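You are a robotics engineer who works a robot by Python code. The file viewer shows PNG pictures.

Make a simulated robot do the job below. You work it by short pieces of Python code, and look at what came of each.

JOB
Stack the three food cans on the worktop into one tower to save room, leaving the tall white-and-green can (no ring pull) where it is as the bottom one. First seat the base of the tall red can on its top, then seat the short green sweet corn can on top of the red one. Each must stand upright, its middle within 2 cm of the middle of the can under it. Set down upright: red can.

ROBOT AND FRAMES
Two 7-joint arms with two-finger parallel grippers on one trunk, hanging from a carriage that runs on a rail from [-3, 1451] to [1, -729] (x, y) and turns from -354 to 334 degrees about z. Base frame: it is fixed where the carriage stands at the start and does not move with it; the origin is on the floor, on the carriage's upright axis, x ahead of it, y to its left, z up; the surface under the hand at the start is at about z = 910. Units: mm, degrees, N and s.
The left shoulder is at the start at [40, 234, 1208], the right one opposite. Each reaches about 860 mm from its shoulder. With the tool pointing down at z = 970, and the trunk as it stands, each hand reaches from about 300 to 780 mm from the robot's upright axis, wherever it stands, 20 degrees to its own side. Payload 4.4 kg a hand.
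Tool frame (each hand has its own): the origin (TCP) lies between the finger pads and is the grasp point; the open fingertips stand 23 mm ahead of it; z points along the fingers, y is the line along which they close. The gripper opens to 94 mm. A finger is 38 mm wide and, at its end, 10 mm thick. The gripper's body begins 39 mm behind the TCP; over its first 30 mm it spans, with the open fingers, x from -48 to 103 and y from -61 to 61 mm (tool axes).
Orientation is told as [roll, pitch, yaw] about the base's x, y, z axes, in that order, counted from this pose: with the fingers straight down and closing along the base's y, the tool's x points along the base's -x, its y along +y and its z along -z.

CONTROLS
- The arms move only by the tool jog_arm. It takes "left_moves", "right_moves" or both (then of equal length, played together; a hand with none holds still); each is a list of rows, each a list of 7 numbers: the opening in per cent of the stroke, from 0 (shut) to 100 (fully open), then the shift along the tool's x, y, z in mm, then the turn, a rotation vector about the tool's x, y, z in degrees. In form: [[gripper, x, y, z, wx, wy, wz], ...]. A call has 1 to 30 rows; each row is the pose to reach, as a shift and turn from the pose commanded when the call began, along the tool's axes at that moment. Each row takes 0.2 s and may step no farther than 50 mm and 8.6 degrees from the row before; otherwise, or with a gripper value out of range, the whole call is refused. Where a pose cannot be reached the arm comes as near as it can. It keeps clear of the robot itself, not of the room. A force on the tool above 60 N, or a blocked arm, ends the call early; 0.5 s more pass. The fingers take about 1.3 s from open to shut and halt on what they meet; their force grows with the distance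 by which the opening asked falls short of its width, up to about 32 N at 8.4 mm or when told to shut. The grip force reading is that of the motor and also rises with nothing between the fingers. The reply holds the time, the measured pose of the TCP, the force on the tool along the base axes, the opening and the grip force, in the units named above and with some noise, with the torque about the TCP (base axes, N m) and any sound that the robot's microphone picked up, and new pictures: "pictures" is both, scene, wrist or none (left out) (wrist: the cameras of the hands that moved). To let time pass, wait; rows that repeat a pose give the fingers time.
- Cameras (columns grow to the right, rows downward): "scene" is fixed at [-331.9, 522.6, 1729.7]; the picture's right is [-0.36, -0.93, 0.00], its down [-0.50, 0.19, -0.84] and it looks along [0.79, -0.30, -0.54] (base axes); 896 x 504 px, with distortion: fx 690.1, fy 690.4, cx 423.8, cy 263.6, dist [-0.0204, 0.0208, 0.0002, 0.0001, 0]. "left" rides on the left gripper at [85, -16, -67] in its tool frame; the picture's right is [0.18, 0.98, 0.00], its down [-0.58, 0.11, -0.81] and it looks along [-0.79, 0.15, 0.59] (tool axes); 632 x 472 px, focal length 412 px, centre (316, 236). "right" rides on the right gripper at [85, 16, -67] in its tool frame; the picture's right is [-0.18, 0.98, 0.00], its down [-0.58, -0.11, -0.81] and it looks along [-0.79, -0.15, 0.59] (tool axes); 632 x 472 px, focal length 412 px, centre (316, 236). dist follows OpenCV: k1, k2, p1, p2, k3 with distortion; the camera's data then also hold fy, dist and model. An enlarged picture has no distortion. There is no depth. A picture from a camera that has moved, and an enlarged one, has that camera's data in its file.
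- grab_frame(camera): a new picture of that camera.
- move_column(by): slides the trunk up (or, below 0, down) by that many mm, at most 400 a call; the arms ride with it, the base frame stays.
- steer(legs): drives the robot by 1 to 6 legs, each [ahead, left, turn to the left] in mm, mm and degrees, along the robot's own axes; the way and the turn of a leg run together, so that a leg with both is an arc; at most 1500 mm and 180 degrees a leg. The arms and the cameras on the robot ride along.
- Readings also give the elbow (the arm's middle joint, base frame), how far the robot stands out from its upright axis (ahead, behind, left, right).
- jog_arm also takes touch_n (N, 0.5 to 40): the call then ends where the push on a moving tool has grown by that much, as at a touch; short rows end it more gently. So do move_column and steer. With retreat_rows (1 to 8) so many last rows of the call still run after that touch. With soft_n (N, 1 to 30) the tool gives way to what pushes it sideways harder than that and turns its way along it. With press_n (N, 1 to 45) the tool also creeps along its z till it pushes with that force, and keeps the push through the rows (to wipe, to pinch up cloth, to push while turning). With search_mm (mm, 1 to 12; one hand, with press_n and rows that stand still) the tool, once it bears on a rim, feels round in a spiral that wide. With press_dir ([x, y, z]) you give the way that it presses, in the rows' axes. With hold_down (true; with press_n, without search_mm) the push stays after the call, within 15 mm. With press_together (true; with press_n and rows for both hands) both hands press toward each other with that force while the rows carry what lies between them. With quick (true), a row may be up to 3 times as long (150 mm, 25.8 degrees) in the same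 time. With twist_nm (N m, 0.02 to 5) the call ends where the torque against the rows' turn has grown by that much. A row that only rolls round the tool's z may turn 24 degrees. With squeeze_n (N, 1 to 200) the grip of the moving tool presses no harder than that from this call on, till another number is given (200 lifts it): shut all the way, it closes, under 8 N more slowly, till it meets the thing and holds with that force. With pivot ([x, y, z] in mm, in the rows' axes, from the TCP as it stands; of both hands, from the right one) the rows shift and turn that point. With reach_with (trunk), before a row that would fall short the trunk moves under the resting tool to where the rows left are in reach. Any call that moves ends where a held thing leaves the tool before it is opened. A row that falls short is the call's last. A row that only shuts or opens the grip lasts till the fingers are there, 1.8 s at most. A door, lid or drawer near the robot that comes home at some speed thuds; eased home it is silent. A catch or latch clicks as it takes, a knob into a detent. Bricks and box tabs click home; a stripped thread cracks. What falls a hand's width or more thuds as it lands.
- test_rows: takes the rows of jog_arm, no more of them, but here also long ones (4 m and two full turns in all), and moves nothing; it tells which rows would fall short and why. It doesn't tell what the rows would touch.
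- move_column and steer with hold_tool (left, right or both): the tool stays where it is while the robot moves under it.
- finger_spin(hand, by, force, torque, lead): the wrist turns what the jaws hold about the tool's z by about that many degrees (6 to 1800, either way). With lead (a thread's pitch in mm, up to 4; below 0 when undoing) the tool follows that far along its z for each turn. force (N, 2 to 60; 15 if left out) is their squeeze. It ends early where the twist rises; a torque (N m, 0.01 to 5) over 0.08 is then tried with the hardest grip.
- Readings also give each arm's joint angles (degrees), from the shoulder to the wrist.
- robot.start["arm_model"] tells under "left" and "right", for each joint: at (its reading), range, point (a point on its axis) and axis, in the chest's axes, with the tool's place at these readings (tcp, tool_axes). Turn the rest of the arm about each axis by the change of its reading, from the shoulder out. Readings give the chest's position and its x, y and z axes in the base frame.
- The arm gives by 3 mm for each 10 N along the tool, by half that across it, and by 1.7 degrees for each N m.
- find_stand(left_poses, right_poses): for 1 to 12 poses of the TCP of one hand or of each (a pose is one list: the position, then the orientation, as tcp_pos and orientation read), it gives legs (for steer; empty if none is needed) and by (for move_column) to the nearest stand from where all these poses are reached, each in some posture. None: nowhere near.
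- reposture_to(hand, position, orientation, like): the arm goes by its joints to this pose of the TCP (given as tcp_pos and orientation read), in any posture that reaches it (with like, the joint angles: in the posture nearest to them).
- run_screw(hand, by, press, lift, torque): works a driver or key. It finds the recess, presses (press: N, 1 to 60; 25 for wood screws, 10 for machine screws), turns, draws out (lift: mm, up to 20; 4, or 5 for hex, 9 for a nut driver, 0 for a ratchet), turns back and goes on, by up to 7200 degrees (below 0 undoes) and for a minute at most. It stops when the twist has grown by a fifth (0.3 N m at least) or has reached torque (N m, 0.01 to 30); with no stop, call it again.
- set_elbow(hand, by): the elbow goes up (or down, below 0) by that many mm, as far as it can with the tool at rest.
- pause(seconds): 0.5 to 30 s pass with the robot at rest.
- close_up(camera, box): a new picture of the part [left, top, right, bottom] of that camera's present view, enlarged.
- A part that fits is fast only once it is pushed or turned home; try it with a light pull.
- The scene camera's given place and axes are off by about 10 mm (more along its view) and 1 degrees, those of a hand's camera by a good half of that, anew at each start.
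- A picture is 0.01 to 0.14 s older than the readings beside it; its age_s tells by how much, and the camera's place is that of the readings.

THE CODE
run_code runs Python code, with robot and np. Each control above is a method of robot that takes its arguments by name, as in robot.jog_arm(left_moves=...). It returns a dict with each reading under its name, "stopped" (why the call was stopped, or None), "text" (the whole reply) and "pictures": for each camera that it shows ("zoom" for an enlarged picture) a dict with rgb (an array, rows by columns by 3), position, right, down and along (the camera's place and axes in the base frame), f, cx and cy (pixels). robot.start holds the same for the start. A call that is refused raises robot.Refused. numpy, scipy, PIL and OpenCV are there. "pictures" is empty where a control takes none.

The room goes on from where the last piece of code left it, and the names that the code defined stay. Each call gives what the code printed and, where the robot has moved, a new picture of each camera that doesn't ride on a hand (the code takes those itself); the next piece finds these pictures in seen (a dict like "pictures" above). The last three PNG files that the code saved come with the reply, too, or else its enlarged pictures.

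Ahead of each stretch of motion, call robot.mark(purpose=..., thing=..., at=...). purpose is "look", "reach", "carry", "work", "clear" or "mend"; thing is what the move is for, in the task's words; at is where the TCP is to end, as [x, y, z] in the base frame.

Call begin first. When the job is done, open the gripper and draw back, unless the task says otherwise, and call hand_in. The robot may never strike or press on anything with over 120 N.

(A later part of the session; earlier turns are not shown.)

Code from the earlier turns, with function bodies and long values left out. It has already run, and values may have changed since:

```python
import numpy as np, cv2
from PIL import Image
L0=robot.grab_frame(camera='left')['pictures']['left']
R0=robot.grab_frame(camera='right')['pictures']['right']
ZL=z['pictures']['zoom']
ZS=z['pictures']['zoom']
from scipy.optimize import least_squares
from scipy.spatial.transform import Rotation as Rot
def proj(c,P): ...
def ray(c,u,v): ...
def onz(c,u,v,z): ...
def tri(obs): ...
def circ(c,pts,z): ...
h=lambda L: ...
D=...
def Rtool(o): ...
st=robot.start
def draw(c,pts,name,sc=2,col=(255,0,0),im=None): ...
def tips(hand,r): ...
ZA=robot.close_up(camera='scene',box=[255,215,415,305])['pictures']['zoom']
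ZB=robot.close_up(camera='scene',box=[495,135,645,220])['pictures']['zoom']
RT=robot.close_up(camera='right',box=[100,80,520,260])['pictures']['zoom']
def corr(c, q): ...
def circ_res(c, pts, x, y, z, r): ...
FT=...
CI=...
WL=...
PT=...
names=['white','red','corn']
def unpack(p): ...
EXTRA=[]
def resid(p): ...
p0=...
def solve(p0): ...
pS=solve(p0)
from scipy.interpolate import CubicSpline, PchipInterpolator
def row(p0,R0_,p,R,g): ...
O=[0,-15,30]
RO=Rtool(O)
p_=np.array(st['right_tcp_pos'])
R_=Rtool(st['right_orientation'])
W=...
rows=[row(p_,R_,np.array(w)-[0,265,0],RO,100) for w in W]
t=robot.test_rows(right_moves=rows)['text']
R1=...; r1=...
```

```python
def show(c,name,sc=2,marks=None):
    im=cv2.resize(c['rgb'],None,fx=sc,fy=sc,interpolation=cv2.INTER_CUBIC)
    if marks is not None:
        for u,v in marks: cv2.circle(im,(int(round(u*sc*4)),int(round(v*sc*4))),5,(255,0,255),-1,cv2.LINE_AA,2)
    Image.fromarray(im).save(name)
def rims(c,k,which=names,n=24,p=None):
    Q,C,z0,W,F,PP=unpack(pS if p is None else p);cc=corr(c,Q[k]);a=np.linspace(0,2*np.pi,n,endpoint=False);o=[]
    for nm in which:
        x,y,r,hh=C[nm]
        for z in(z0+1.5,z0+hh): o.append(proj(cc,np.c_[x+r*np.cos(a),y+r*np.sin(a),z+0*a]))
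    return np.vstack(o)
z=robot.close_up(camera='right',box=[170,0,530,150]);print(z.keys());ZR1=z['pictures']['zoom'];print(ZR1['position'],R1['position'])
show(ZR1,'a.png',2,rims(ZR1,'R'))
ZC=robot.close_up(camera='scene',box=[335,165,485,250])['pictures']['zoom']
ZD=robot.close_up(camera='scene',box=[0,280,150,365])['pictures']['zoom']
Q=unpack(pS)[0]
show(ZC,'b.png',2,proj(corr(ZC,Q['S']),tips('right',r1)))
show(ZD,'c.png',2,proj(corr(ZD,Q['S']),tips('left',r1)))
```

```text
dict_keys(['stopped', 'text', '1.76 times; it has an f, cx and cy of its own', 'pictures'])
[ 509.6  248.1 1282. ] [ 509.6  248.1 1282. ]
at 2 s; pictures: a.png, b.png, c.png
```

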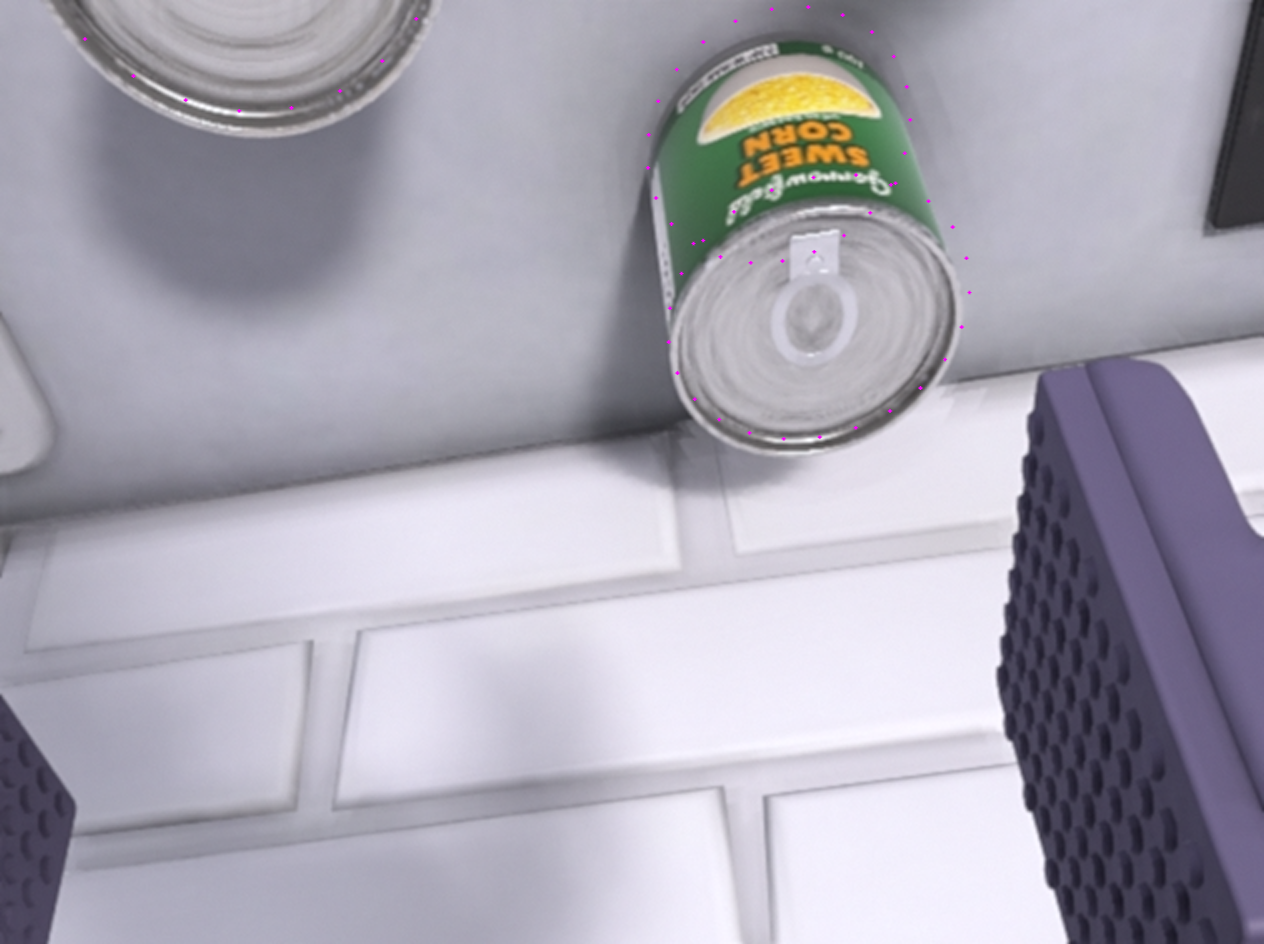

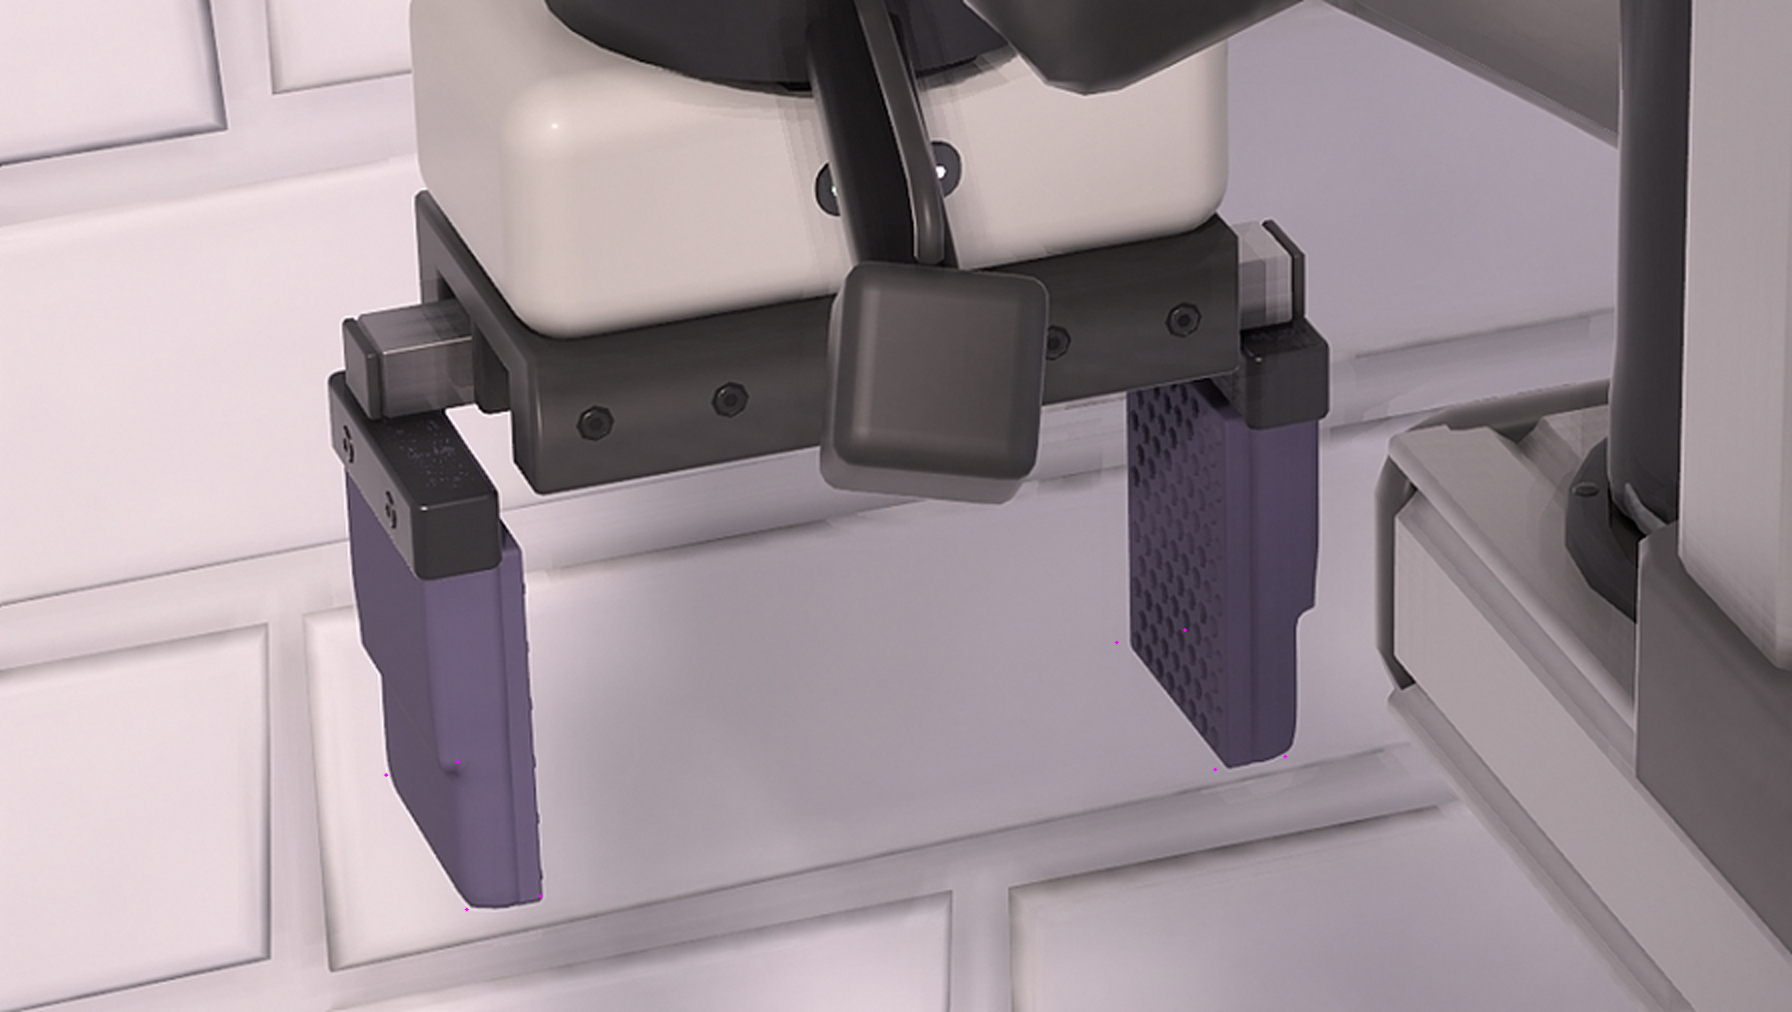

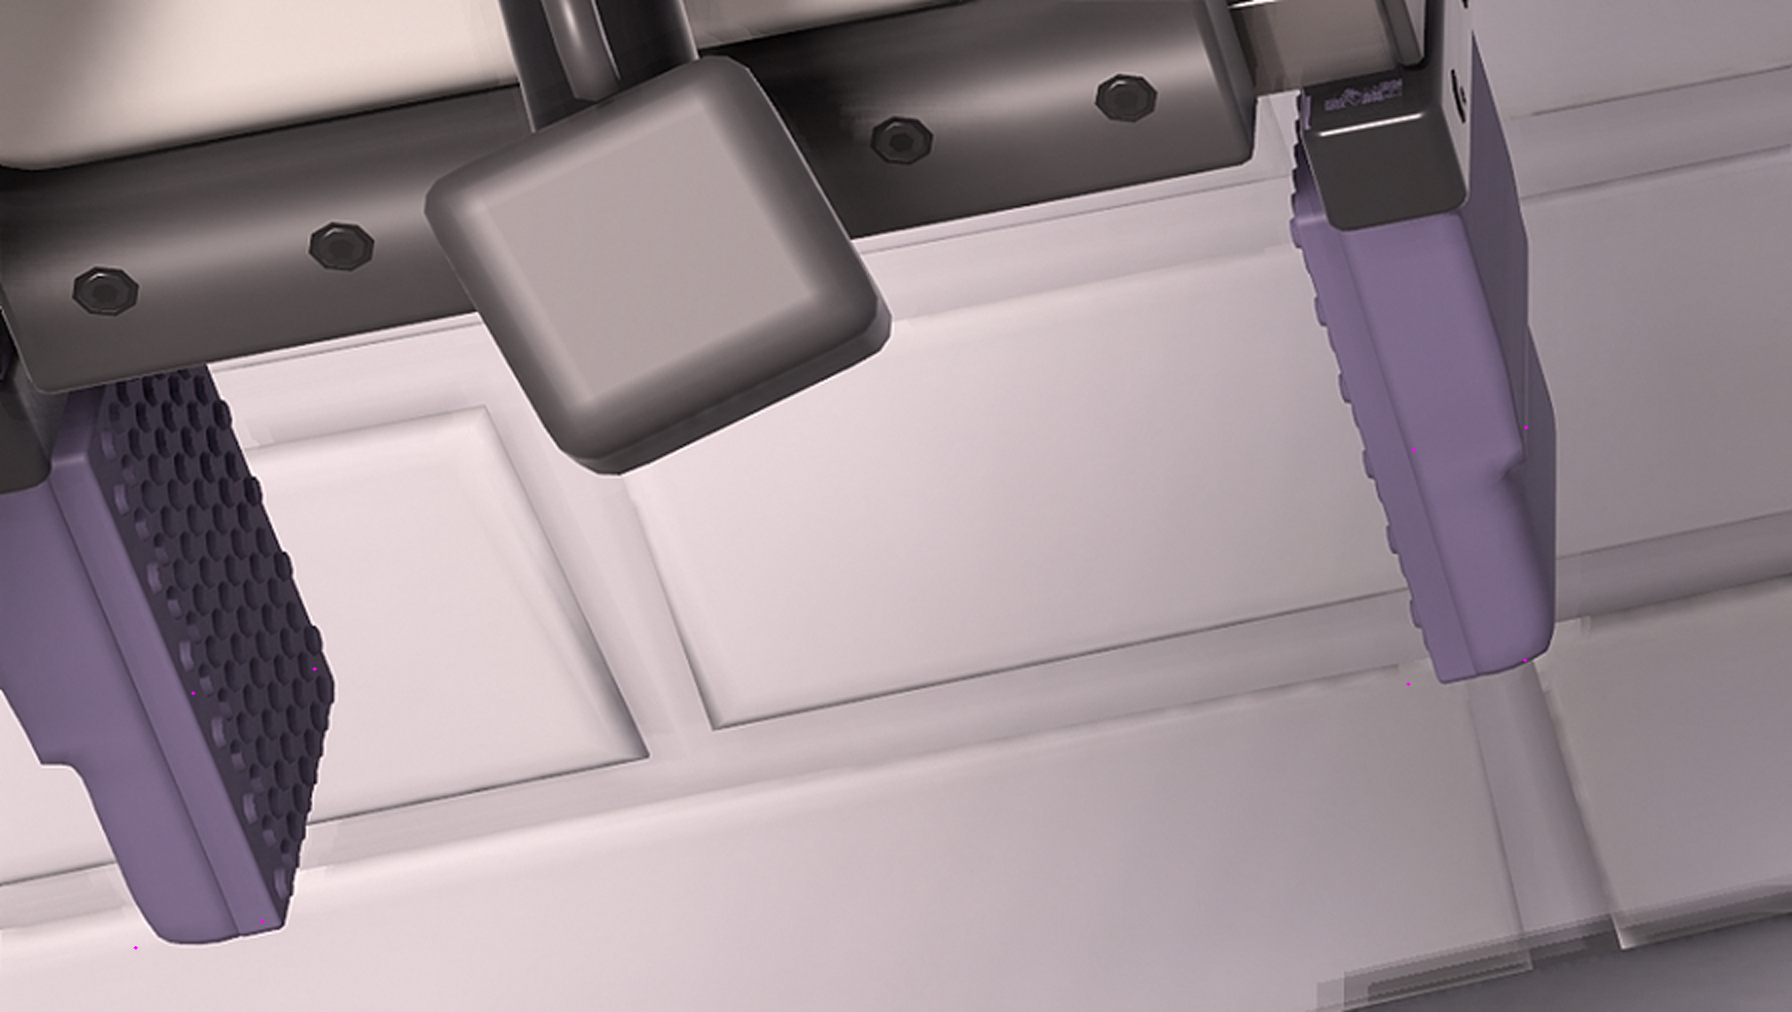

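```python
FT+=[('S',ZC,'right',r1,[(1,1,542/2,899/2),(1,-1,1228/2,768/2),(-1,-1,1131/2,645/2)],2.5),
     ('S',ZD,'left',r1,[(1,1,283/2,927/2),(-1,1,335/2,690/2),(1,-1,1440/2,683/2)],4)]
CI+=[('R',ZR1,'red','top',h([(48,0),(100,68),(180,121),(265,138),(350,115),(410,62),(441,0)]),1.),
     ('R',ZR1,'corn','top',h([(669,340),(690,277),(760,218),(840,200),(915,221),(964,305),(945,375),(880,437),(800,456),(720,438),(680,392)]),1.),
     ('R',ZR1,'corn','bot',h([(655,145),(680,90),(730,48),(790,34),(850,46)]),2.)]
WL+=[('R',ZR1,h([(10,527),(300,483),(600,436),(1000,377),(1250,338)]),2.)]
PT['hob'][0].append(('R',ZR1,1208/2,228/2))
PT['plug'][0].append(('R',R1,92,114))
pS=solve(pS)
show(ZR1,'a.png',2,rims(ZR1,'R'));show(ZS,'b.png',2,rims(ZS,'S'));show(ZL,'c.png',2,rims(ZL,'L'))
```

```text
{'S': array([-2.19, -7.81,  5.82,  0.2 , -1.59, -0.03]), 'L': array([-2.64, -1.88,  9.61,  1.21,  0.55, -0.53]), 'R': array([  1.97,   2.19, -11.6 ,   1.34,   0.3 ,   0.31])}
{'white': array([547.02, 352.44,  38.16, 110.61]), 'red': array([592.8 , 188.36,  37.67, 110.9 ]), 'corn': array([715.08, 287.77,  34.85,  81.03])}
906.470853964153 [795.87  -0.  ] [18.05  1.04 22.87] [[756.31 408.05 908.43]
 [715.94 -17.34 934.54]]
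rms 1.0004113414496751 max 3.977041238488203 sd [1.1  0.36 0.16 0.64 1.09 0.55 0.16 0.57 1.61 0.55 0.18 0.53 1.45]
at 2 s; pictures: a.png, b.png, c.png
```

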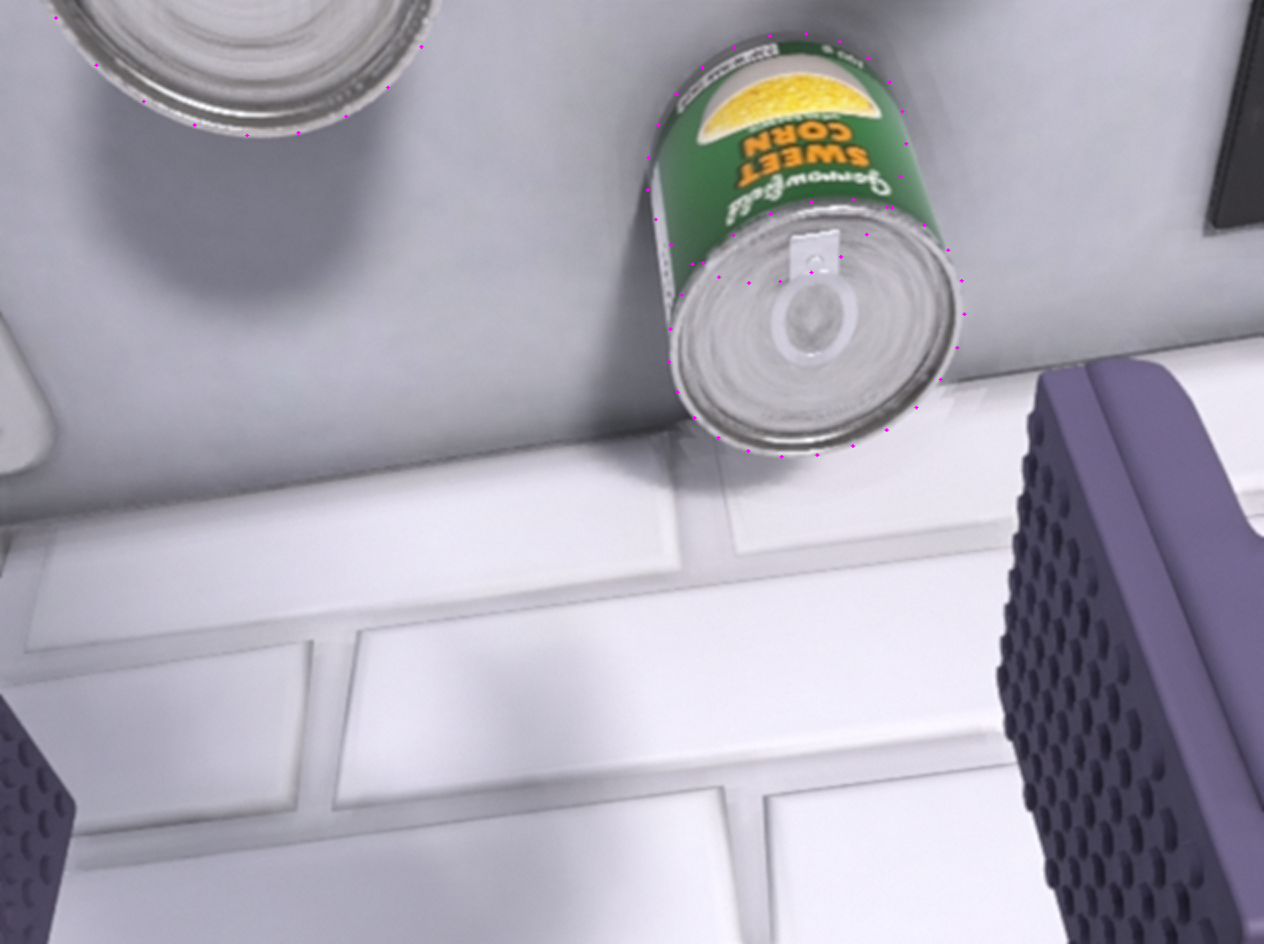

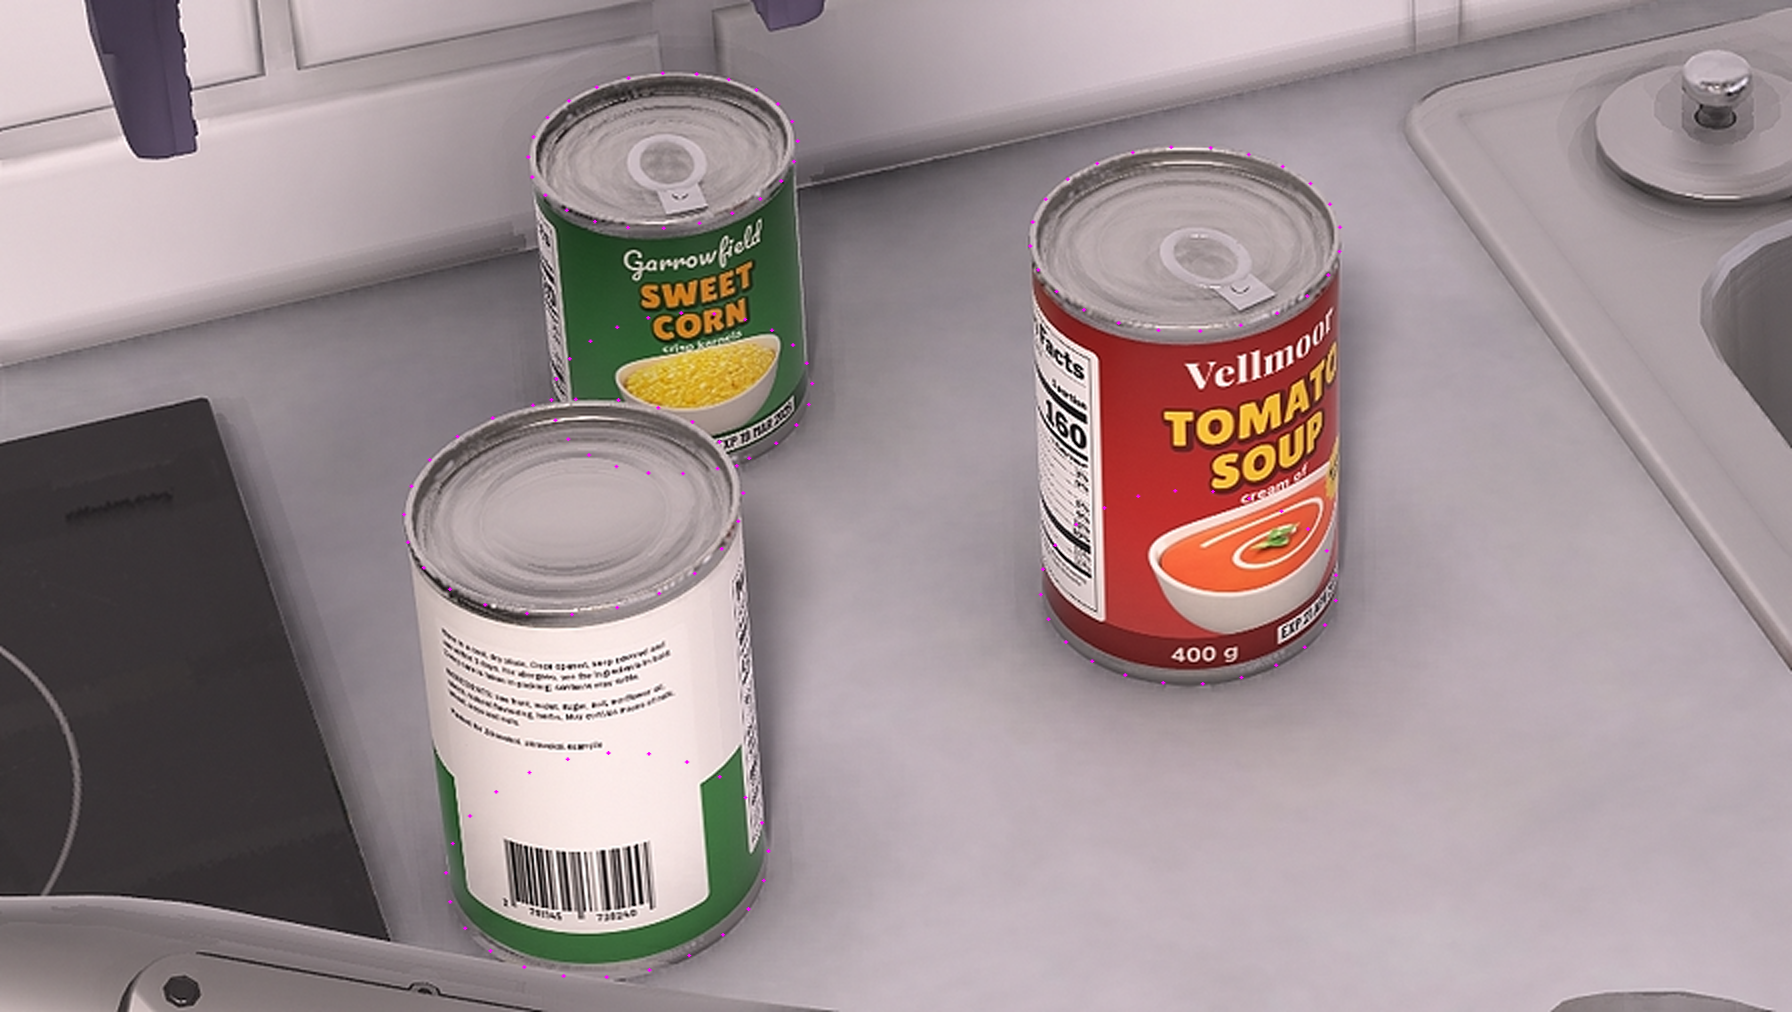

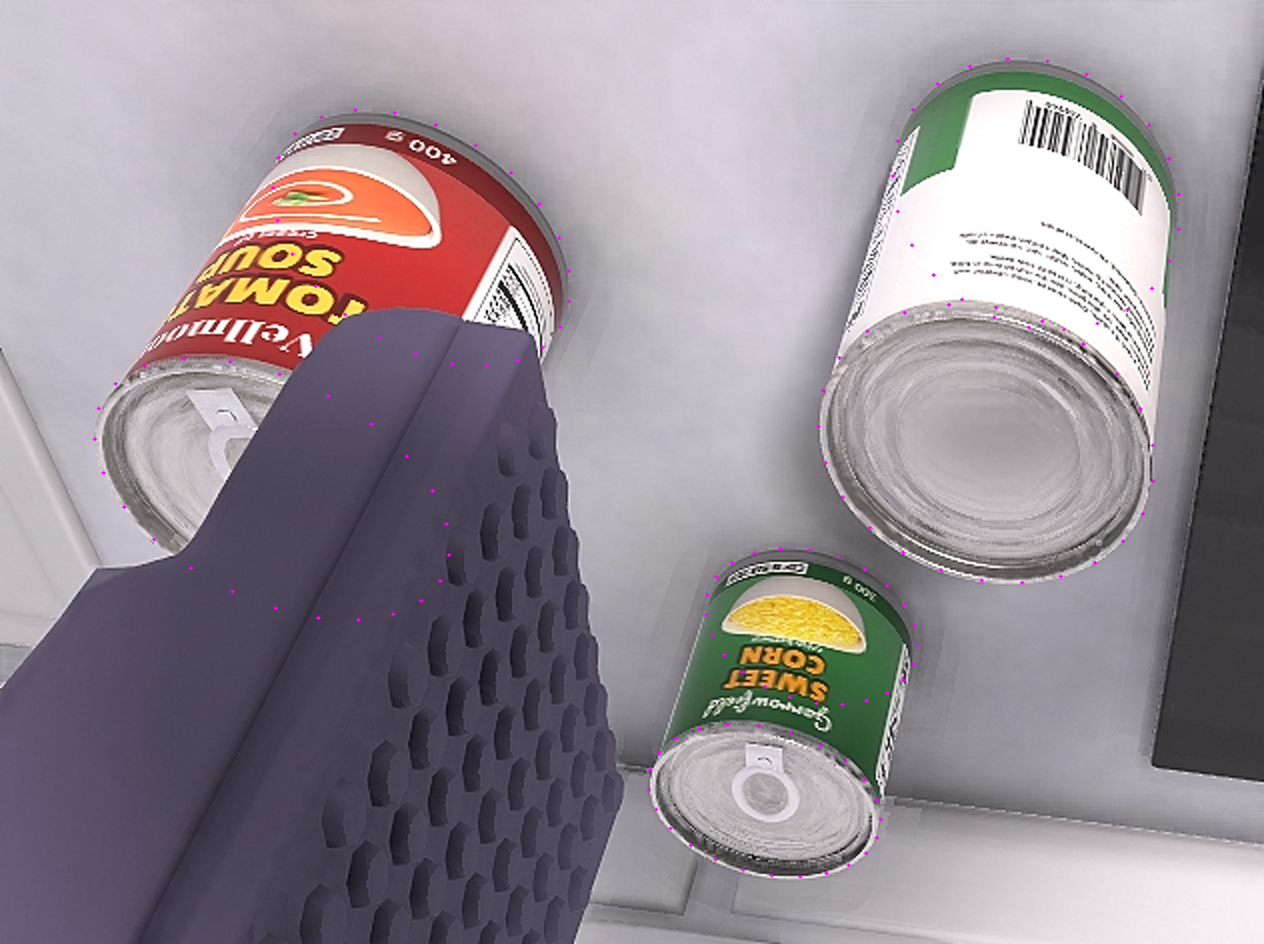

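```python
from scipy.spatial.transform import Slerp
cmd={'p':np.array([594.4,232.5,1215.5]),'R':Rtool([0.05,0,0.1])}
def ease(t): return 0.5*(1-np.cos(np.pi*t))
def path_rows(pts,Rend,g,n,g0=None,rot_span=(0,1)):
    P=np.vstack([cmd['p'],*pts]).astype(float)
    d=np.r_[0,np.cumsum(np.linalg.norm(np.diff(P,axis=0),axis=1))]
    f=PchipInterpolator(d/d[-1],P)
    u=np.linspace(0,1,400);X=f(u);s=np.r_[0,np.cumsum(np.linalg.norm(np.diff(X,axis=0),axis=1))];s/=s[-1]
    sl=Slerp([0,1],Rot.from_matrix([cmd['R'],Rend]));rows=[];pos=[]
    for i in range(1,n+1):
        e=ease(i/n);p=f(np.interp(e,s,u));a=np.clip((e-rot_span[0])/(rot_span[1]-rot_span[0]),0,1)
        rows.append(row(cmd['p'],cmd['R'],p,sl(a).as_matrix(),g));pos.append(p)
    return rows,np.array(pos)
def brief(r):
    print(r['stopped'],{k:r[k] for k in r if k.startswith('right') or k in('clock','chest position')})
    ex=[l for l in r['text'].split('\n') if not l.startswith(('left','right','clock','trunk','robot x','stands','chest'))]
    if ex: print(ex)
def go(pts,Rend,g,n,**kw):
    rs=kw.pop('rot_span',(0,1))
    rows,pos=path_rows(pts,Rend,g,n,rot_span=rs)
    t=robot.test_rows(right_moves=rows)['text']
    assert 'every row' in t,t
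    r=robot.jog_arm(right_moves=rows,**kw);brief(r)
    if r['stopped'] is None: cmd['p']=np.array(pts[-1],float);cmd['R']=Rend
    else: cmd['p']=np.array(r['right_tcp_pos']);cmd['R']=Rtool(r['right_orientation'])
    return r
G=np.array([592.3,188.4,998.]);Hv=G-60*RO[:,2]
robot.mark(purpose='reach',thing='tall red can',at=G.tolist())
r2=go([G-110*RO[:,2]+[5,15,0],Hv],RO,100,9,rot_span=(0,.95))
print(Hv)
R2=robot.grab_frame(camera='right')['pictures']['right']
show(R2,'a.png',2,rims(R2,'R'))
ZE=robot.close_up(camera='scene',box=[330,250,510,390])['pictures']['zoom']
show(ZE,'b.png',2,np.vstack([rims(ZE,'S'),proj(corr(ZE,unpack(pS)[0]['S']),tips('right',r2))]))
```

```text
None {'clock': 3.9, 'right_tcp_pos': [579.7, 179.1, 1057.9], 'right_orientation': [0.0, -14.7, 30.3], 'right_force': [0.3, 0.2, 0.0], 'right_wrist_torque': [-0.02, 0.01, 0.0], 'right_width': 94.0, 'right_gripper_force': 0.0, 'right_joint angles': [82.6, 31.6, -78.7, 96.4, 76.4, -85.7, 33.3], 'right_elbow': [371.8, -119.2, 1172.1], "right joints allow a turn about the tool's z of": [140.0, -200.0], 'chest position': [-0.7, 285.3, 1207.3]}
[ 578.85  180.64 1055.96]
at 4 s; pictures: scene, a.png, b.png
```

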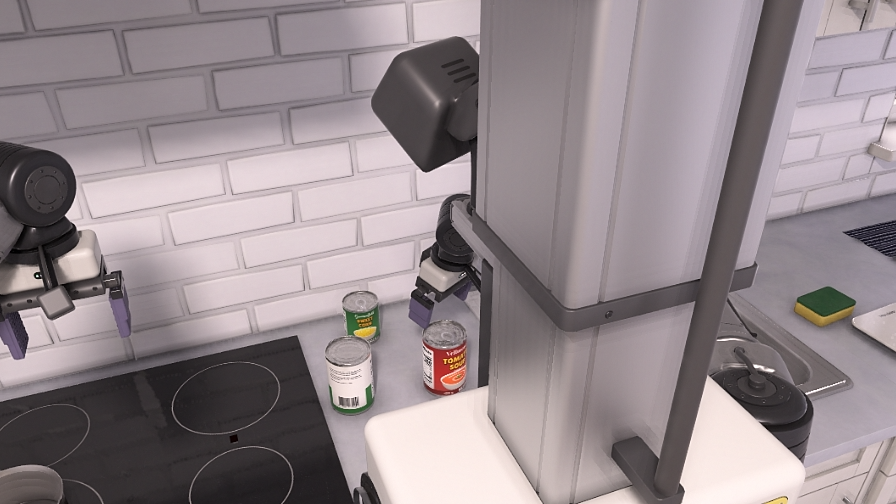

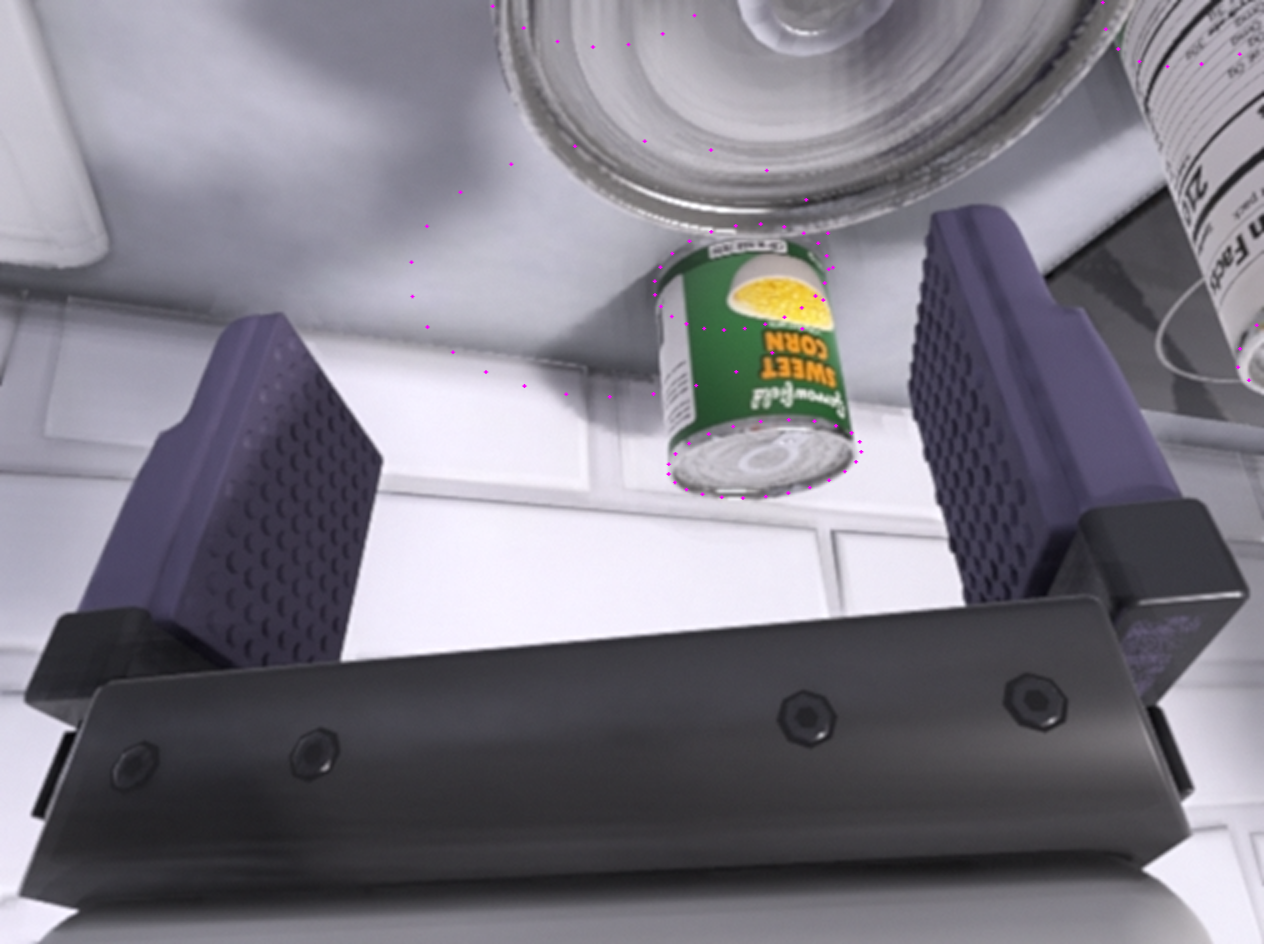

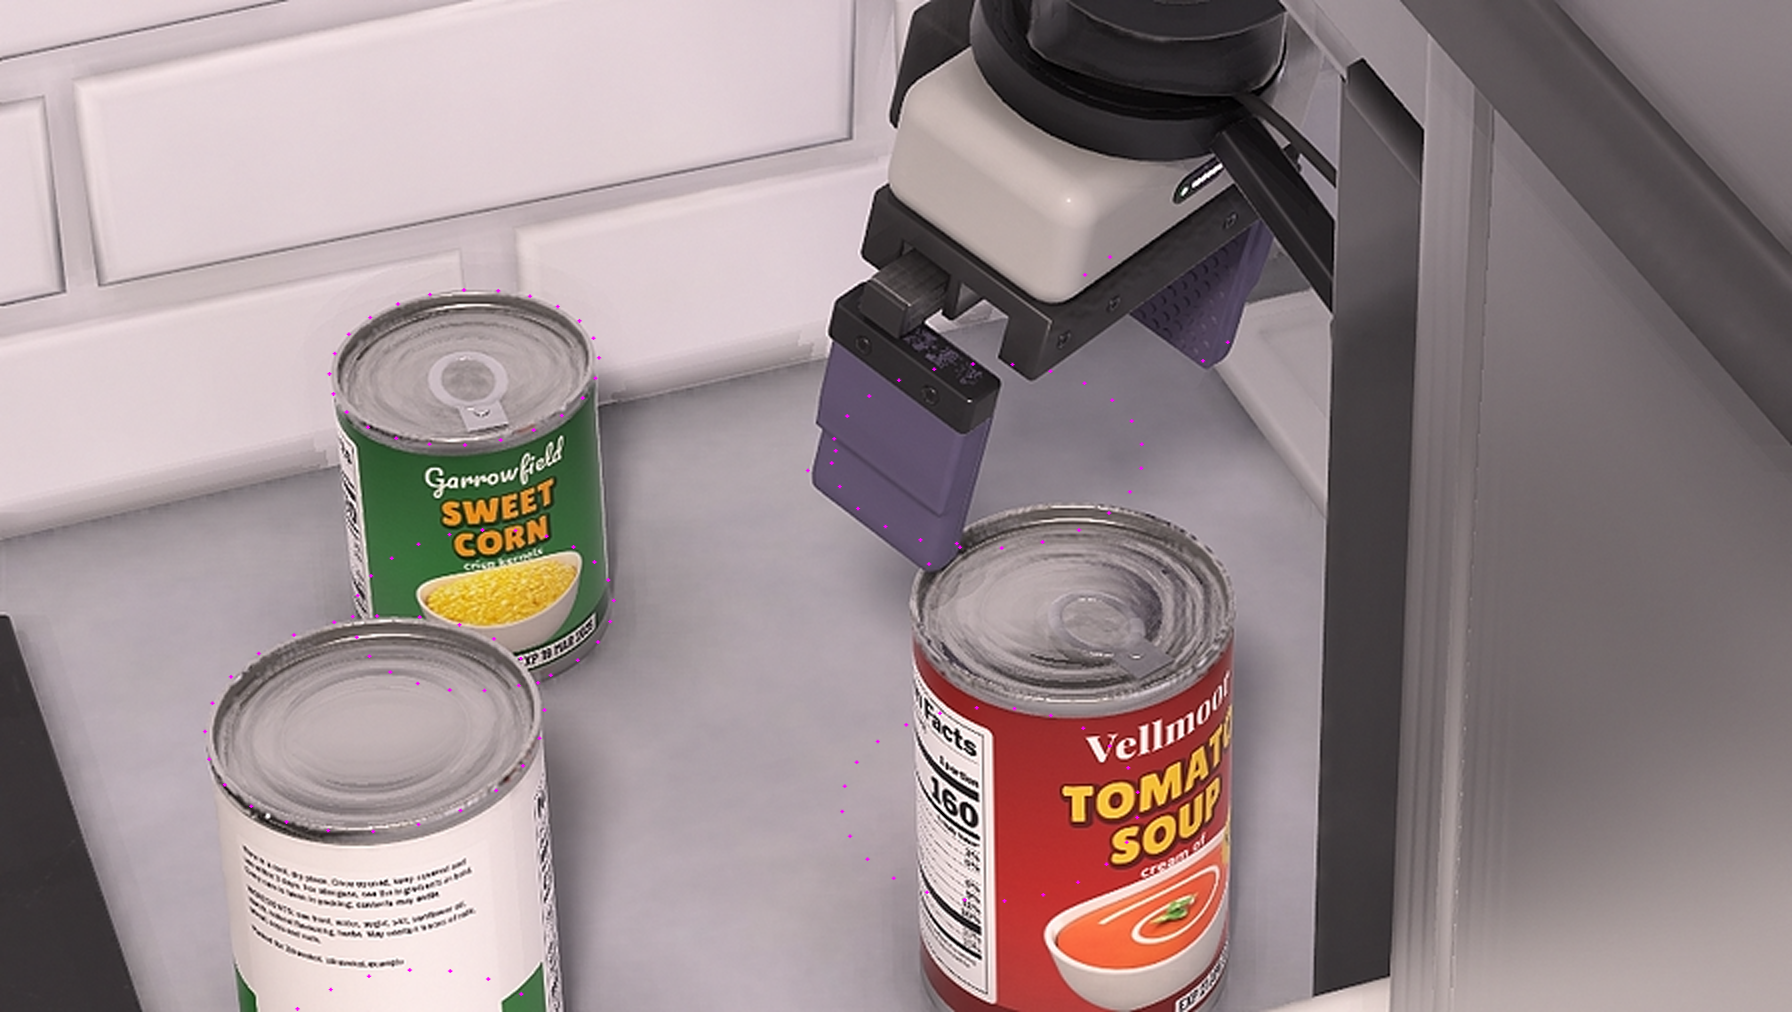

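```python
ZF=robot.close_up(camera='scene',box=[380,300,520,405])['pictures']['zoom']
show(ZF,'a.png',2)
R2b=robot.grab_frame(camera='right')['pictures']['right']
print(R2['position'],R2b['position'],np.abs(R2b['rgb'].astype(int)-R2['rgb']).mean())
Q,C,z0,Wl,F,PP=unpack(pS)
rt=h([(495,20),(512,105),(570,175),(660,222),(750,237),(850,226),(950,188),(1040,126),(1100,62),(1132,5)])
stp=h([(910,606),(932,555),(1000,513),(1075,503),(1160,516),(1215,553),(1236,602),(1215,655),(1150,694),(1070,703),(990,692),(930,655)])
zt=z0+C['red'][3]
print(circ(corr(R2,Q['R']),rt,zt),circ(corr(ZE,Q['S']),stp,zt))
```

```text
[ 485.3  143.8 1099.2] [ 485.3  143.8 1099.2] 0.9378888650504184
(array([533.5, 192.4,  39.1]), np.float64(0.71)) (array([531.6, 189.6,  38. ]), np.float64(0.7))
at 4 s; pictures: a.png
```

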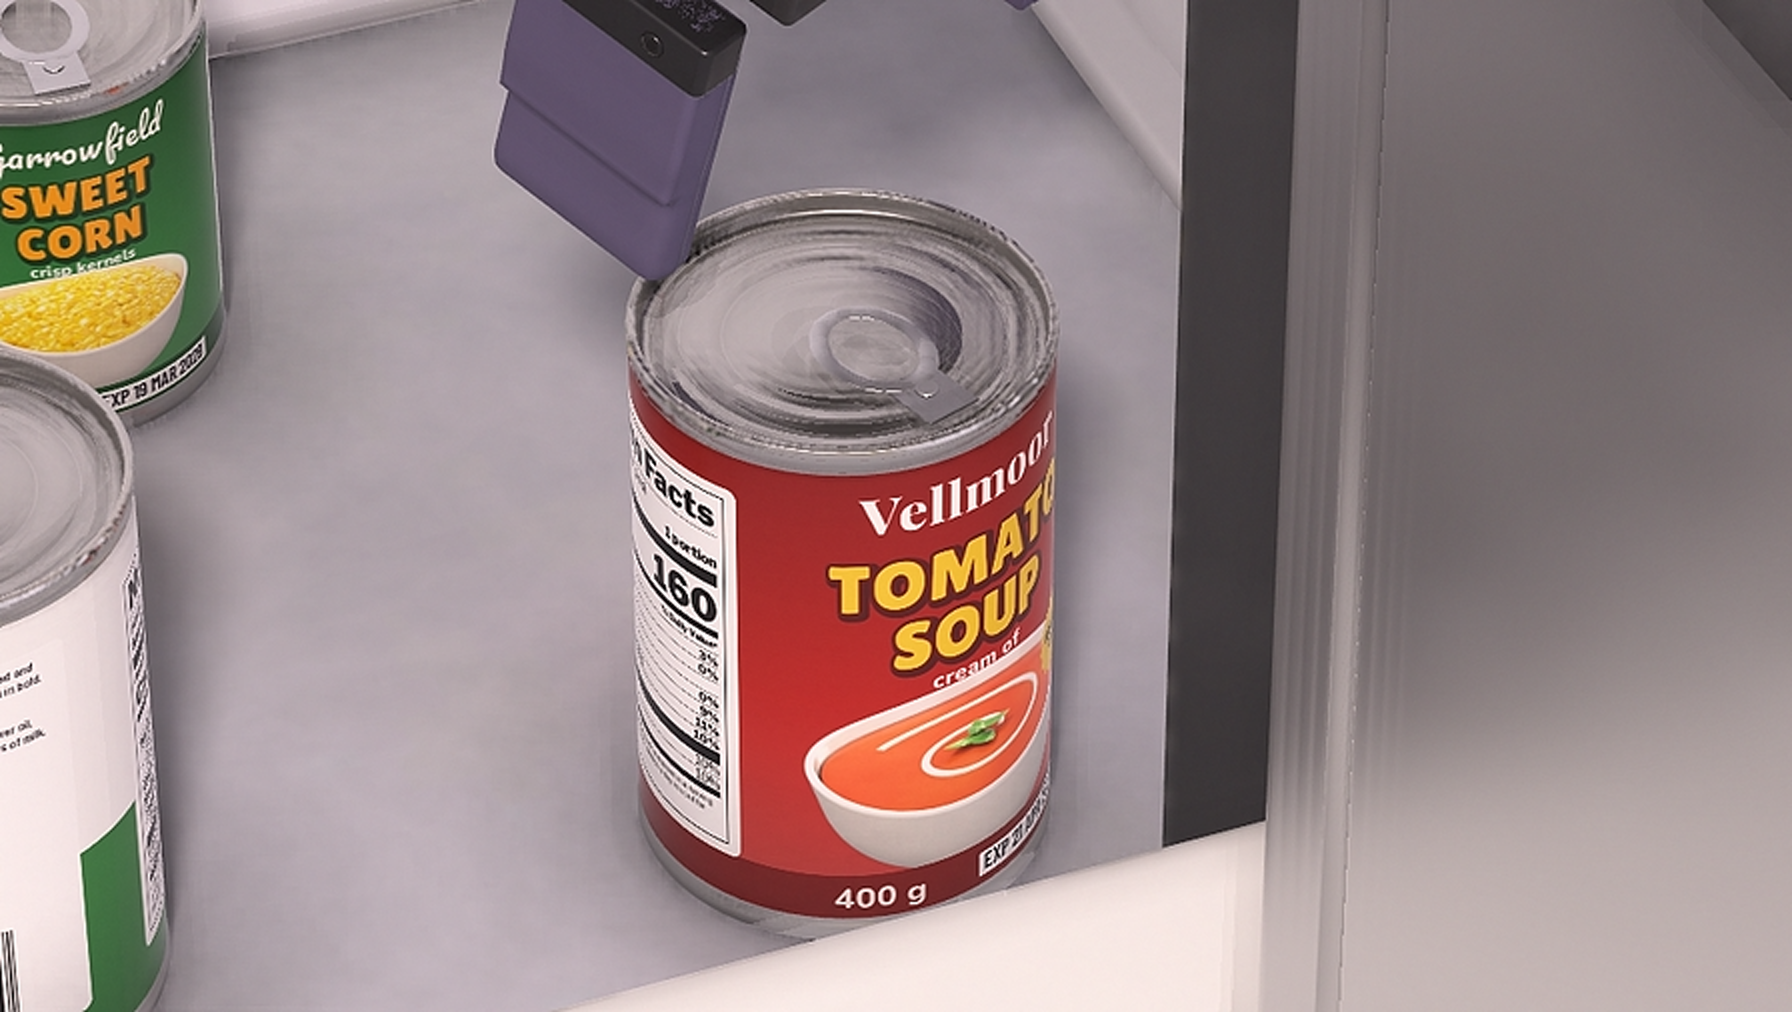

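```python
NEW={}  # name -> (like, start xy)
def unpack(p):
    Q={'S':p[0:6],'L':p[6:12],'R':p[12:18]}
    C={n:p[18+4*i:22+4*i] for i,n in enumerate(names)}
    C['red2']=np.r_[p[42:44],C['red'][2:]]
    return Q,C,p[30],p[31:33],p[33:36],p[36:42].reshape(-1,3)
CI+=[('R',R2,'red2','top',rt,1.),('S',ZE,'red2','top',stp,1.),
     ('S',ZF,'red2','top',h([(625,320),(650,255),(740,201),(840,187),(950,203),(1030,252),(1059,320),(1030,387),(950,438),(845,453),(730,437),(655,388)]),1.3),
     ('S',ZF,'red2','bot',h([(642,835),(680,888),(740,925),(800,939)]),3.),
     ('R',R2,'corn','top',h([(668,468),(700,432),(780,416),(835,424),(856,449),(820,484),(745,498),(690,491)]),1.),
     ('R',R2,'corn','bot',h([(657,280),(680,245),(810,243)]),2.)]
FT+=[('S',ZE,'right',r2,[(1,-1,1208/2,368/2)],2.5)]
WL+=[('R',R2,h([(20,292),(320,333),(560,366),(880,405)]),2.)]
pS=solve(np.r_[pS[:42],532,191])
show(R2,'a.png',2,rims(R2,'R',['red2','corn','white'],48))
```

```text
{'S': array([-1.96, -5.42,  6.15,  0.38, -1.61,  0.08]), 'L': array([-2.55, -1.59,  8.63,  1.01,  0.52, -0.48]), 'R': array([  1.62,   0.68, -12.76,   0.76,   0.35,   0.35])}
{'white': array([547.57, 352.56,  38.2 , 110.01]), 'red': array([592.7 , 188.82,  37.81, 111.05]), 'corn': array([716.68, 287.59,  35.02,  79.94]), 'red2': array([531.54, 190.47,  37.81, 111.05])}
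908.6484228005658 [798.17  -0.  ] [18.23  1.09 22.11] [[758.64 408.03 909.72]
 [717.98 -17.69 935.51]]
rms 1.0474577802182918 max 4.1206673617893985 sd [0.74 0.33 0.15 0.58 0.61 0.38 0.1  0.45 0.77 0.45 0.14 0.46 1.  ]
at 4 s; pictures: a.png
```

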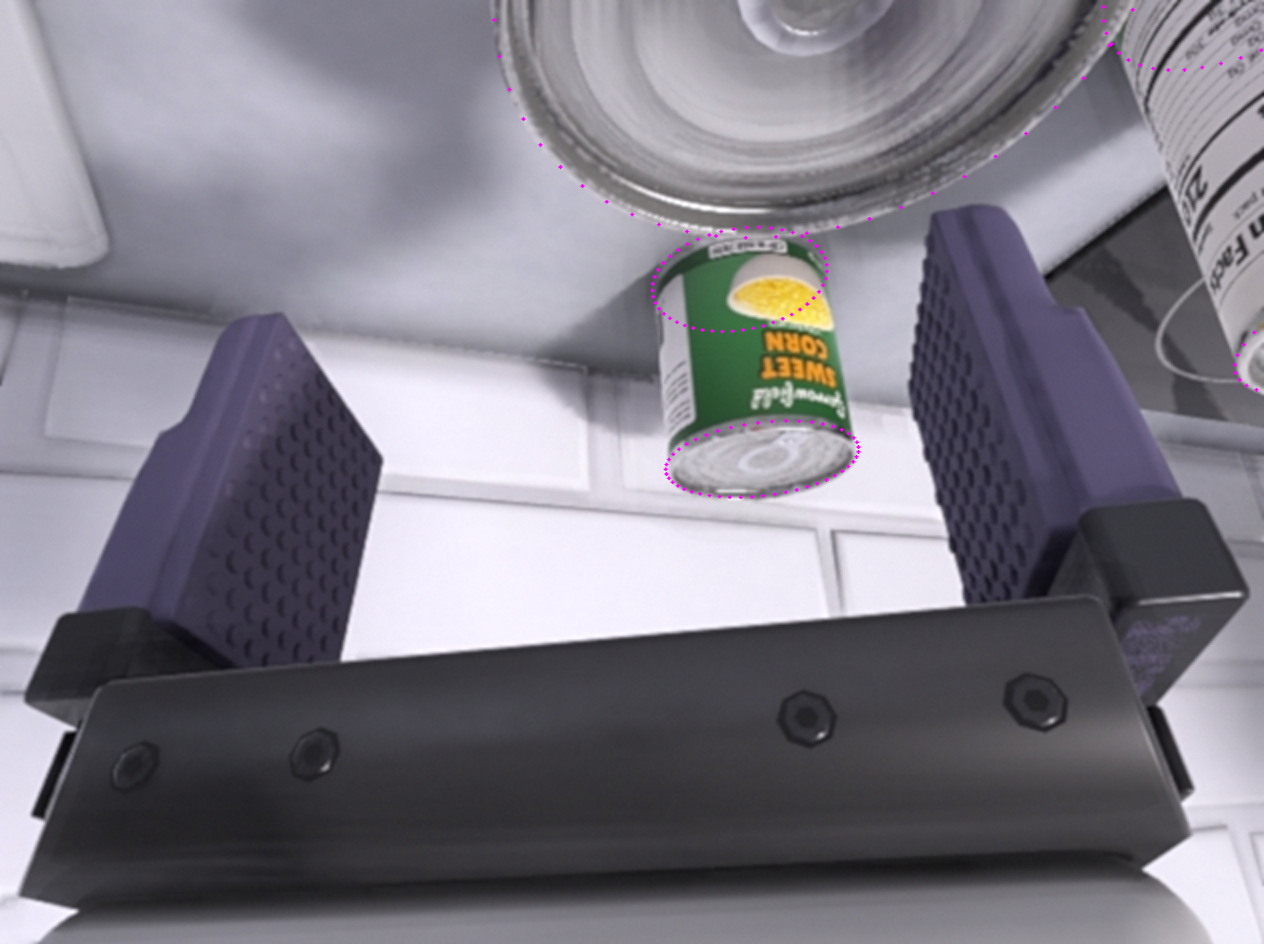

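```python
cmd['p']=np.array([579.5,179.4,1057.5])
G=np.array([531.5,190.5,1000.])
robot.mark(purpose='reach',thing='tall red can',at=G.tolist())
pts=[[545,187.3,1062],[530.5,189.9,1048],G]
print(path_rows(pts,RO,100,10)[1].round(1))
r3=go(pts,RO,100,10)
R3=robot.grab_frame(camera='right')['pictures']['right']
show(R3,'a.png',2,rims(R3,'R',['red2','corn','white'],48))
ZG=robot.close_up(camera='scene',box=[370,270,530,400])['pictures']['zoom']
show(ZG,'b.png',2,np.vstack([rims(ZG,'S',['red2','corn','white']),proj(corr(ZG,unpack(pS)[0]['S']),tips('right',r3))]))
```

```text
[[ 577.1  180.  1058.3]
 [ 570.   181.7 1060.1]
 [ 558.8  184.4 1061.6]
 [ 544.4  187.4 1062. ]
 [ 532.   189.6 1052.4]
 [ 530.5  190.2 1036.4]
 [ 530.7  190.4 1021.7]
 [ 531.1  190.5 1010.1]
 [ 531.4  190.5 1002.6]
 [ 531.5  190.5 1000. ]]
None {'clock': 6.2, 'right_tcp_pos': [531.3, 189.8, 999.2], 'right_orientation': [-0.1, -14.9, 30.3], 'right_force': [0.2, 1.0, 0.2], 'right_wrist_torque': [0.0, 0.02, -0.02], 'right_width': 94.0, 'right_gripper_force': 0.1, 'right_joint angles': [76.4, 33.5, -81.0, 106.1, 69.6, -83.3, 41.4], 'right_elbow': [363.0, -129.9, 1136.6], "right joints allow a turn about the tool's z of": [150.0, -220.0], 'chest position': [-0.8, 285.2, 1207.3]}
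at 6 s; pictures: scene, a.png, b.png
```

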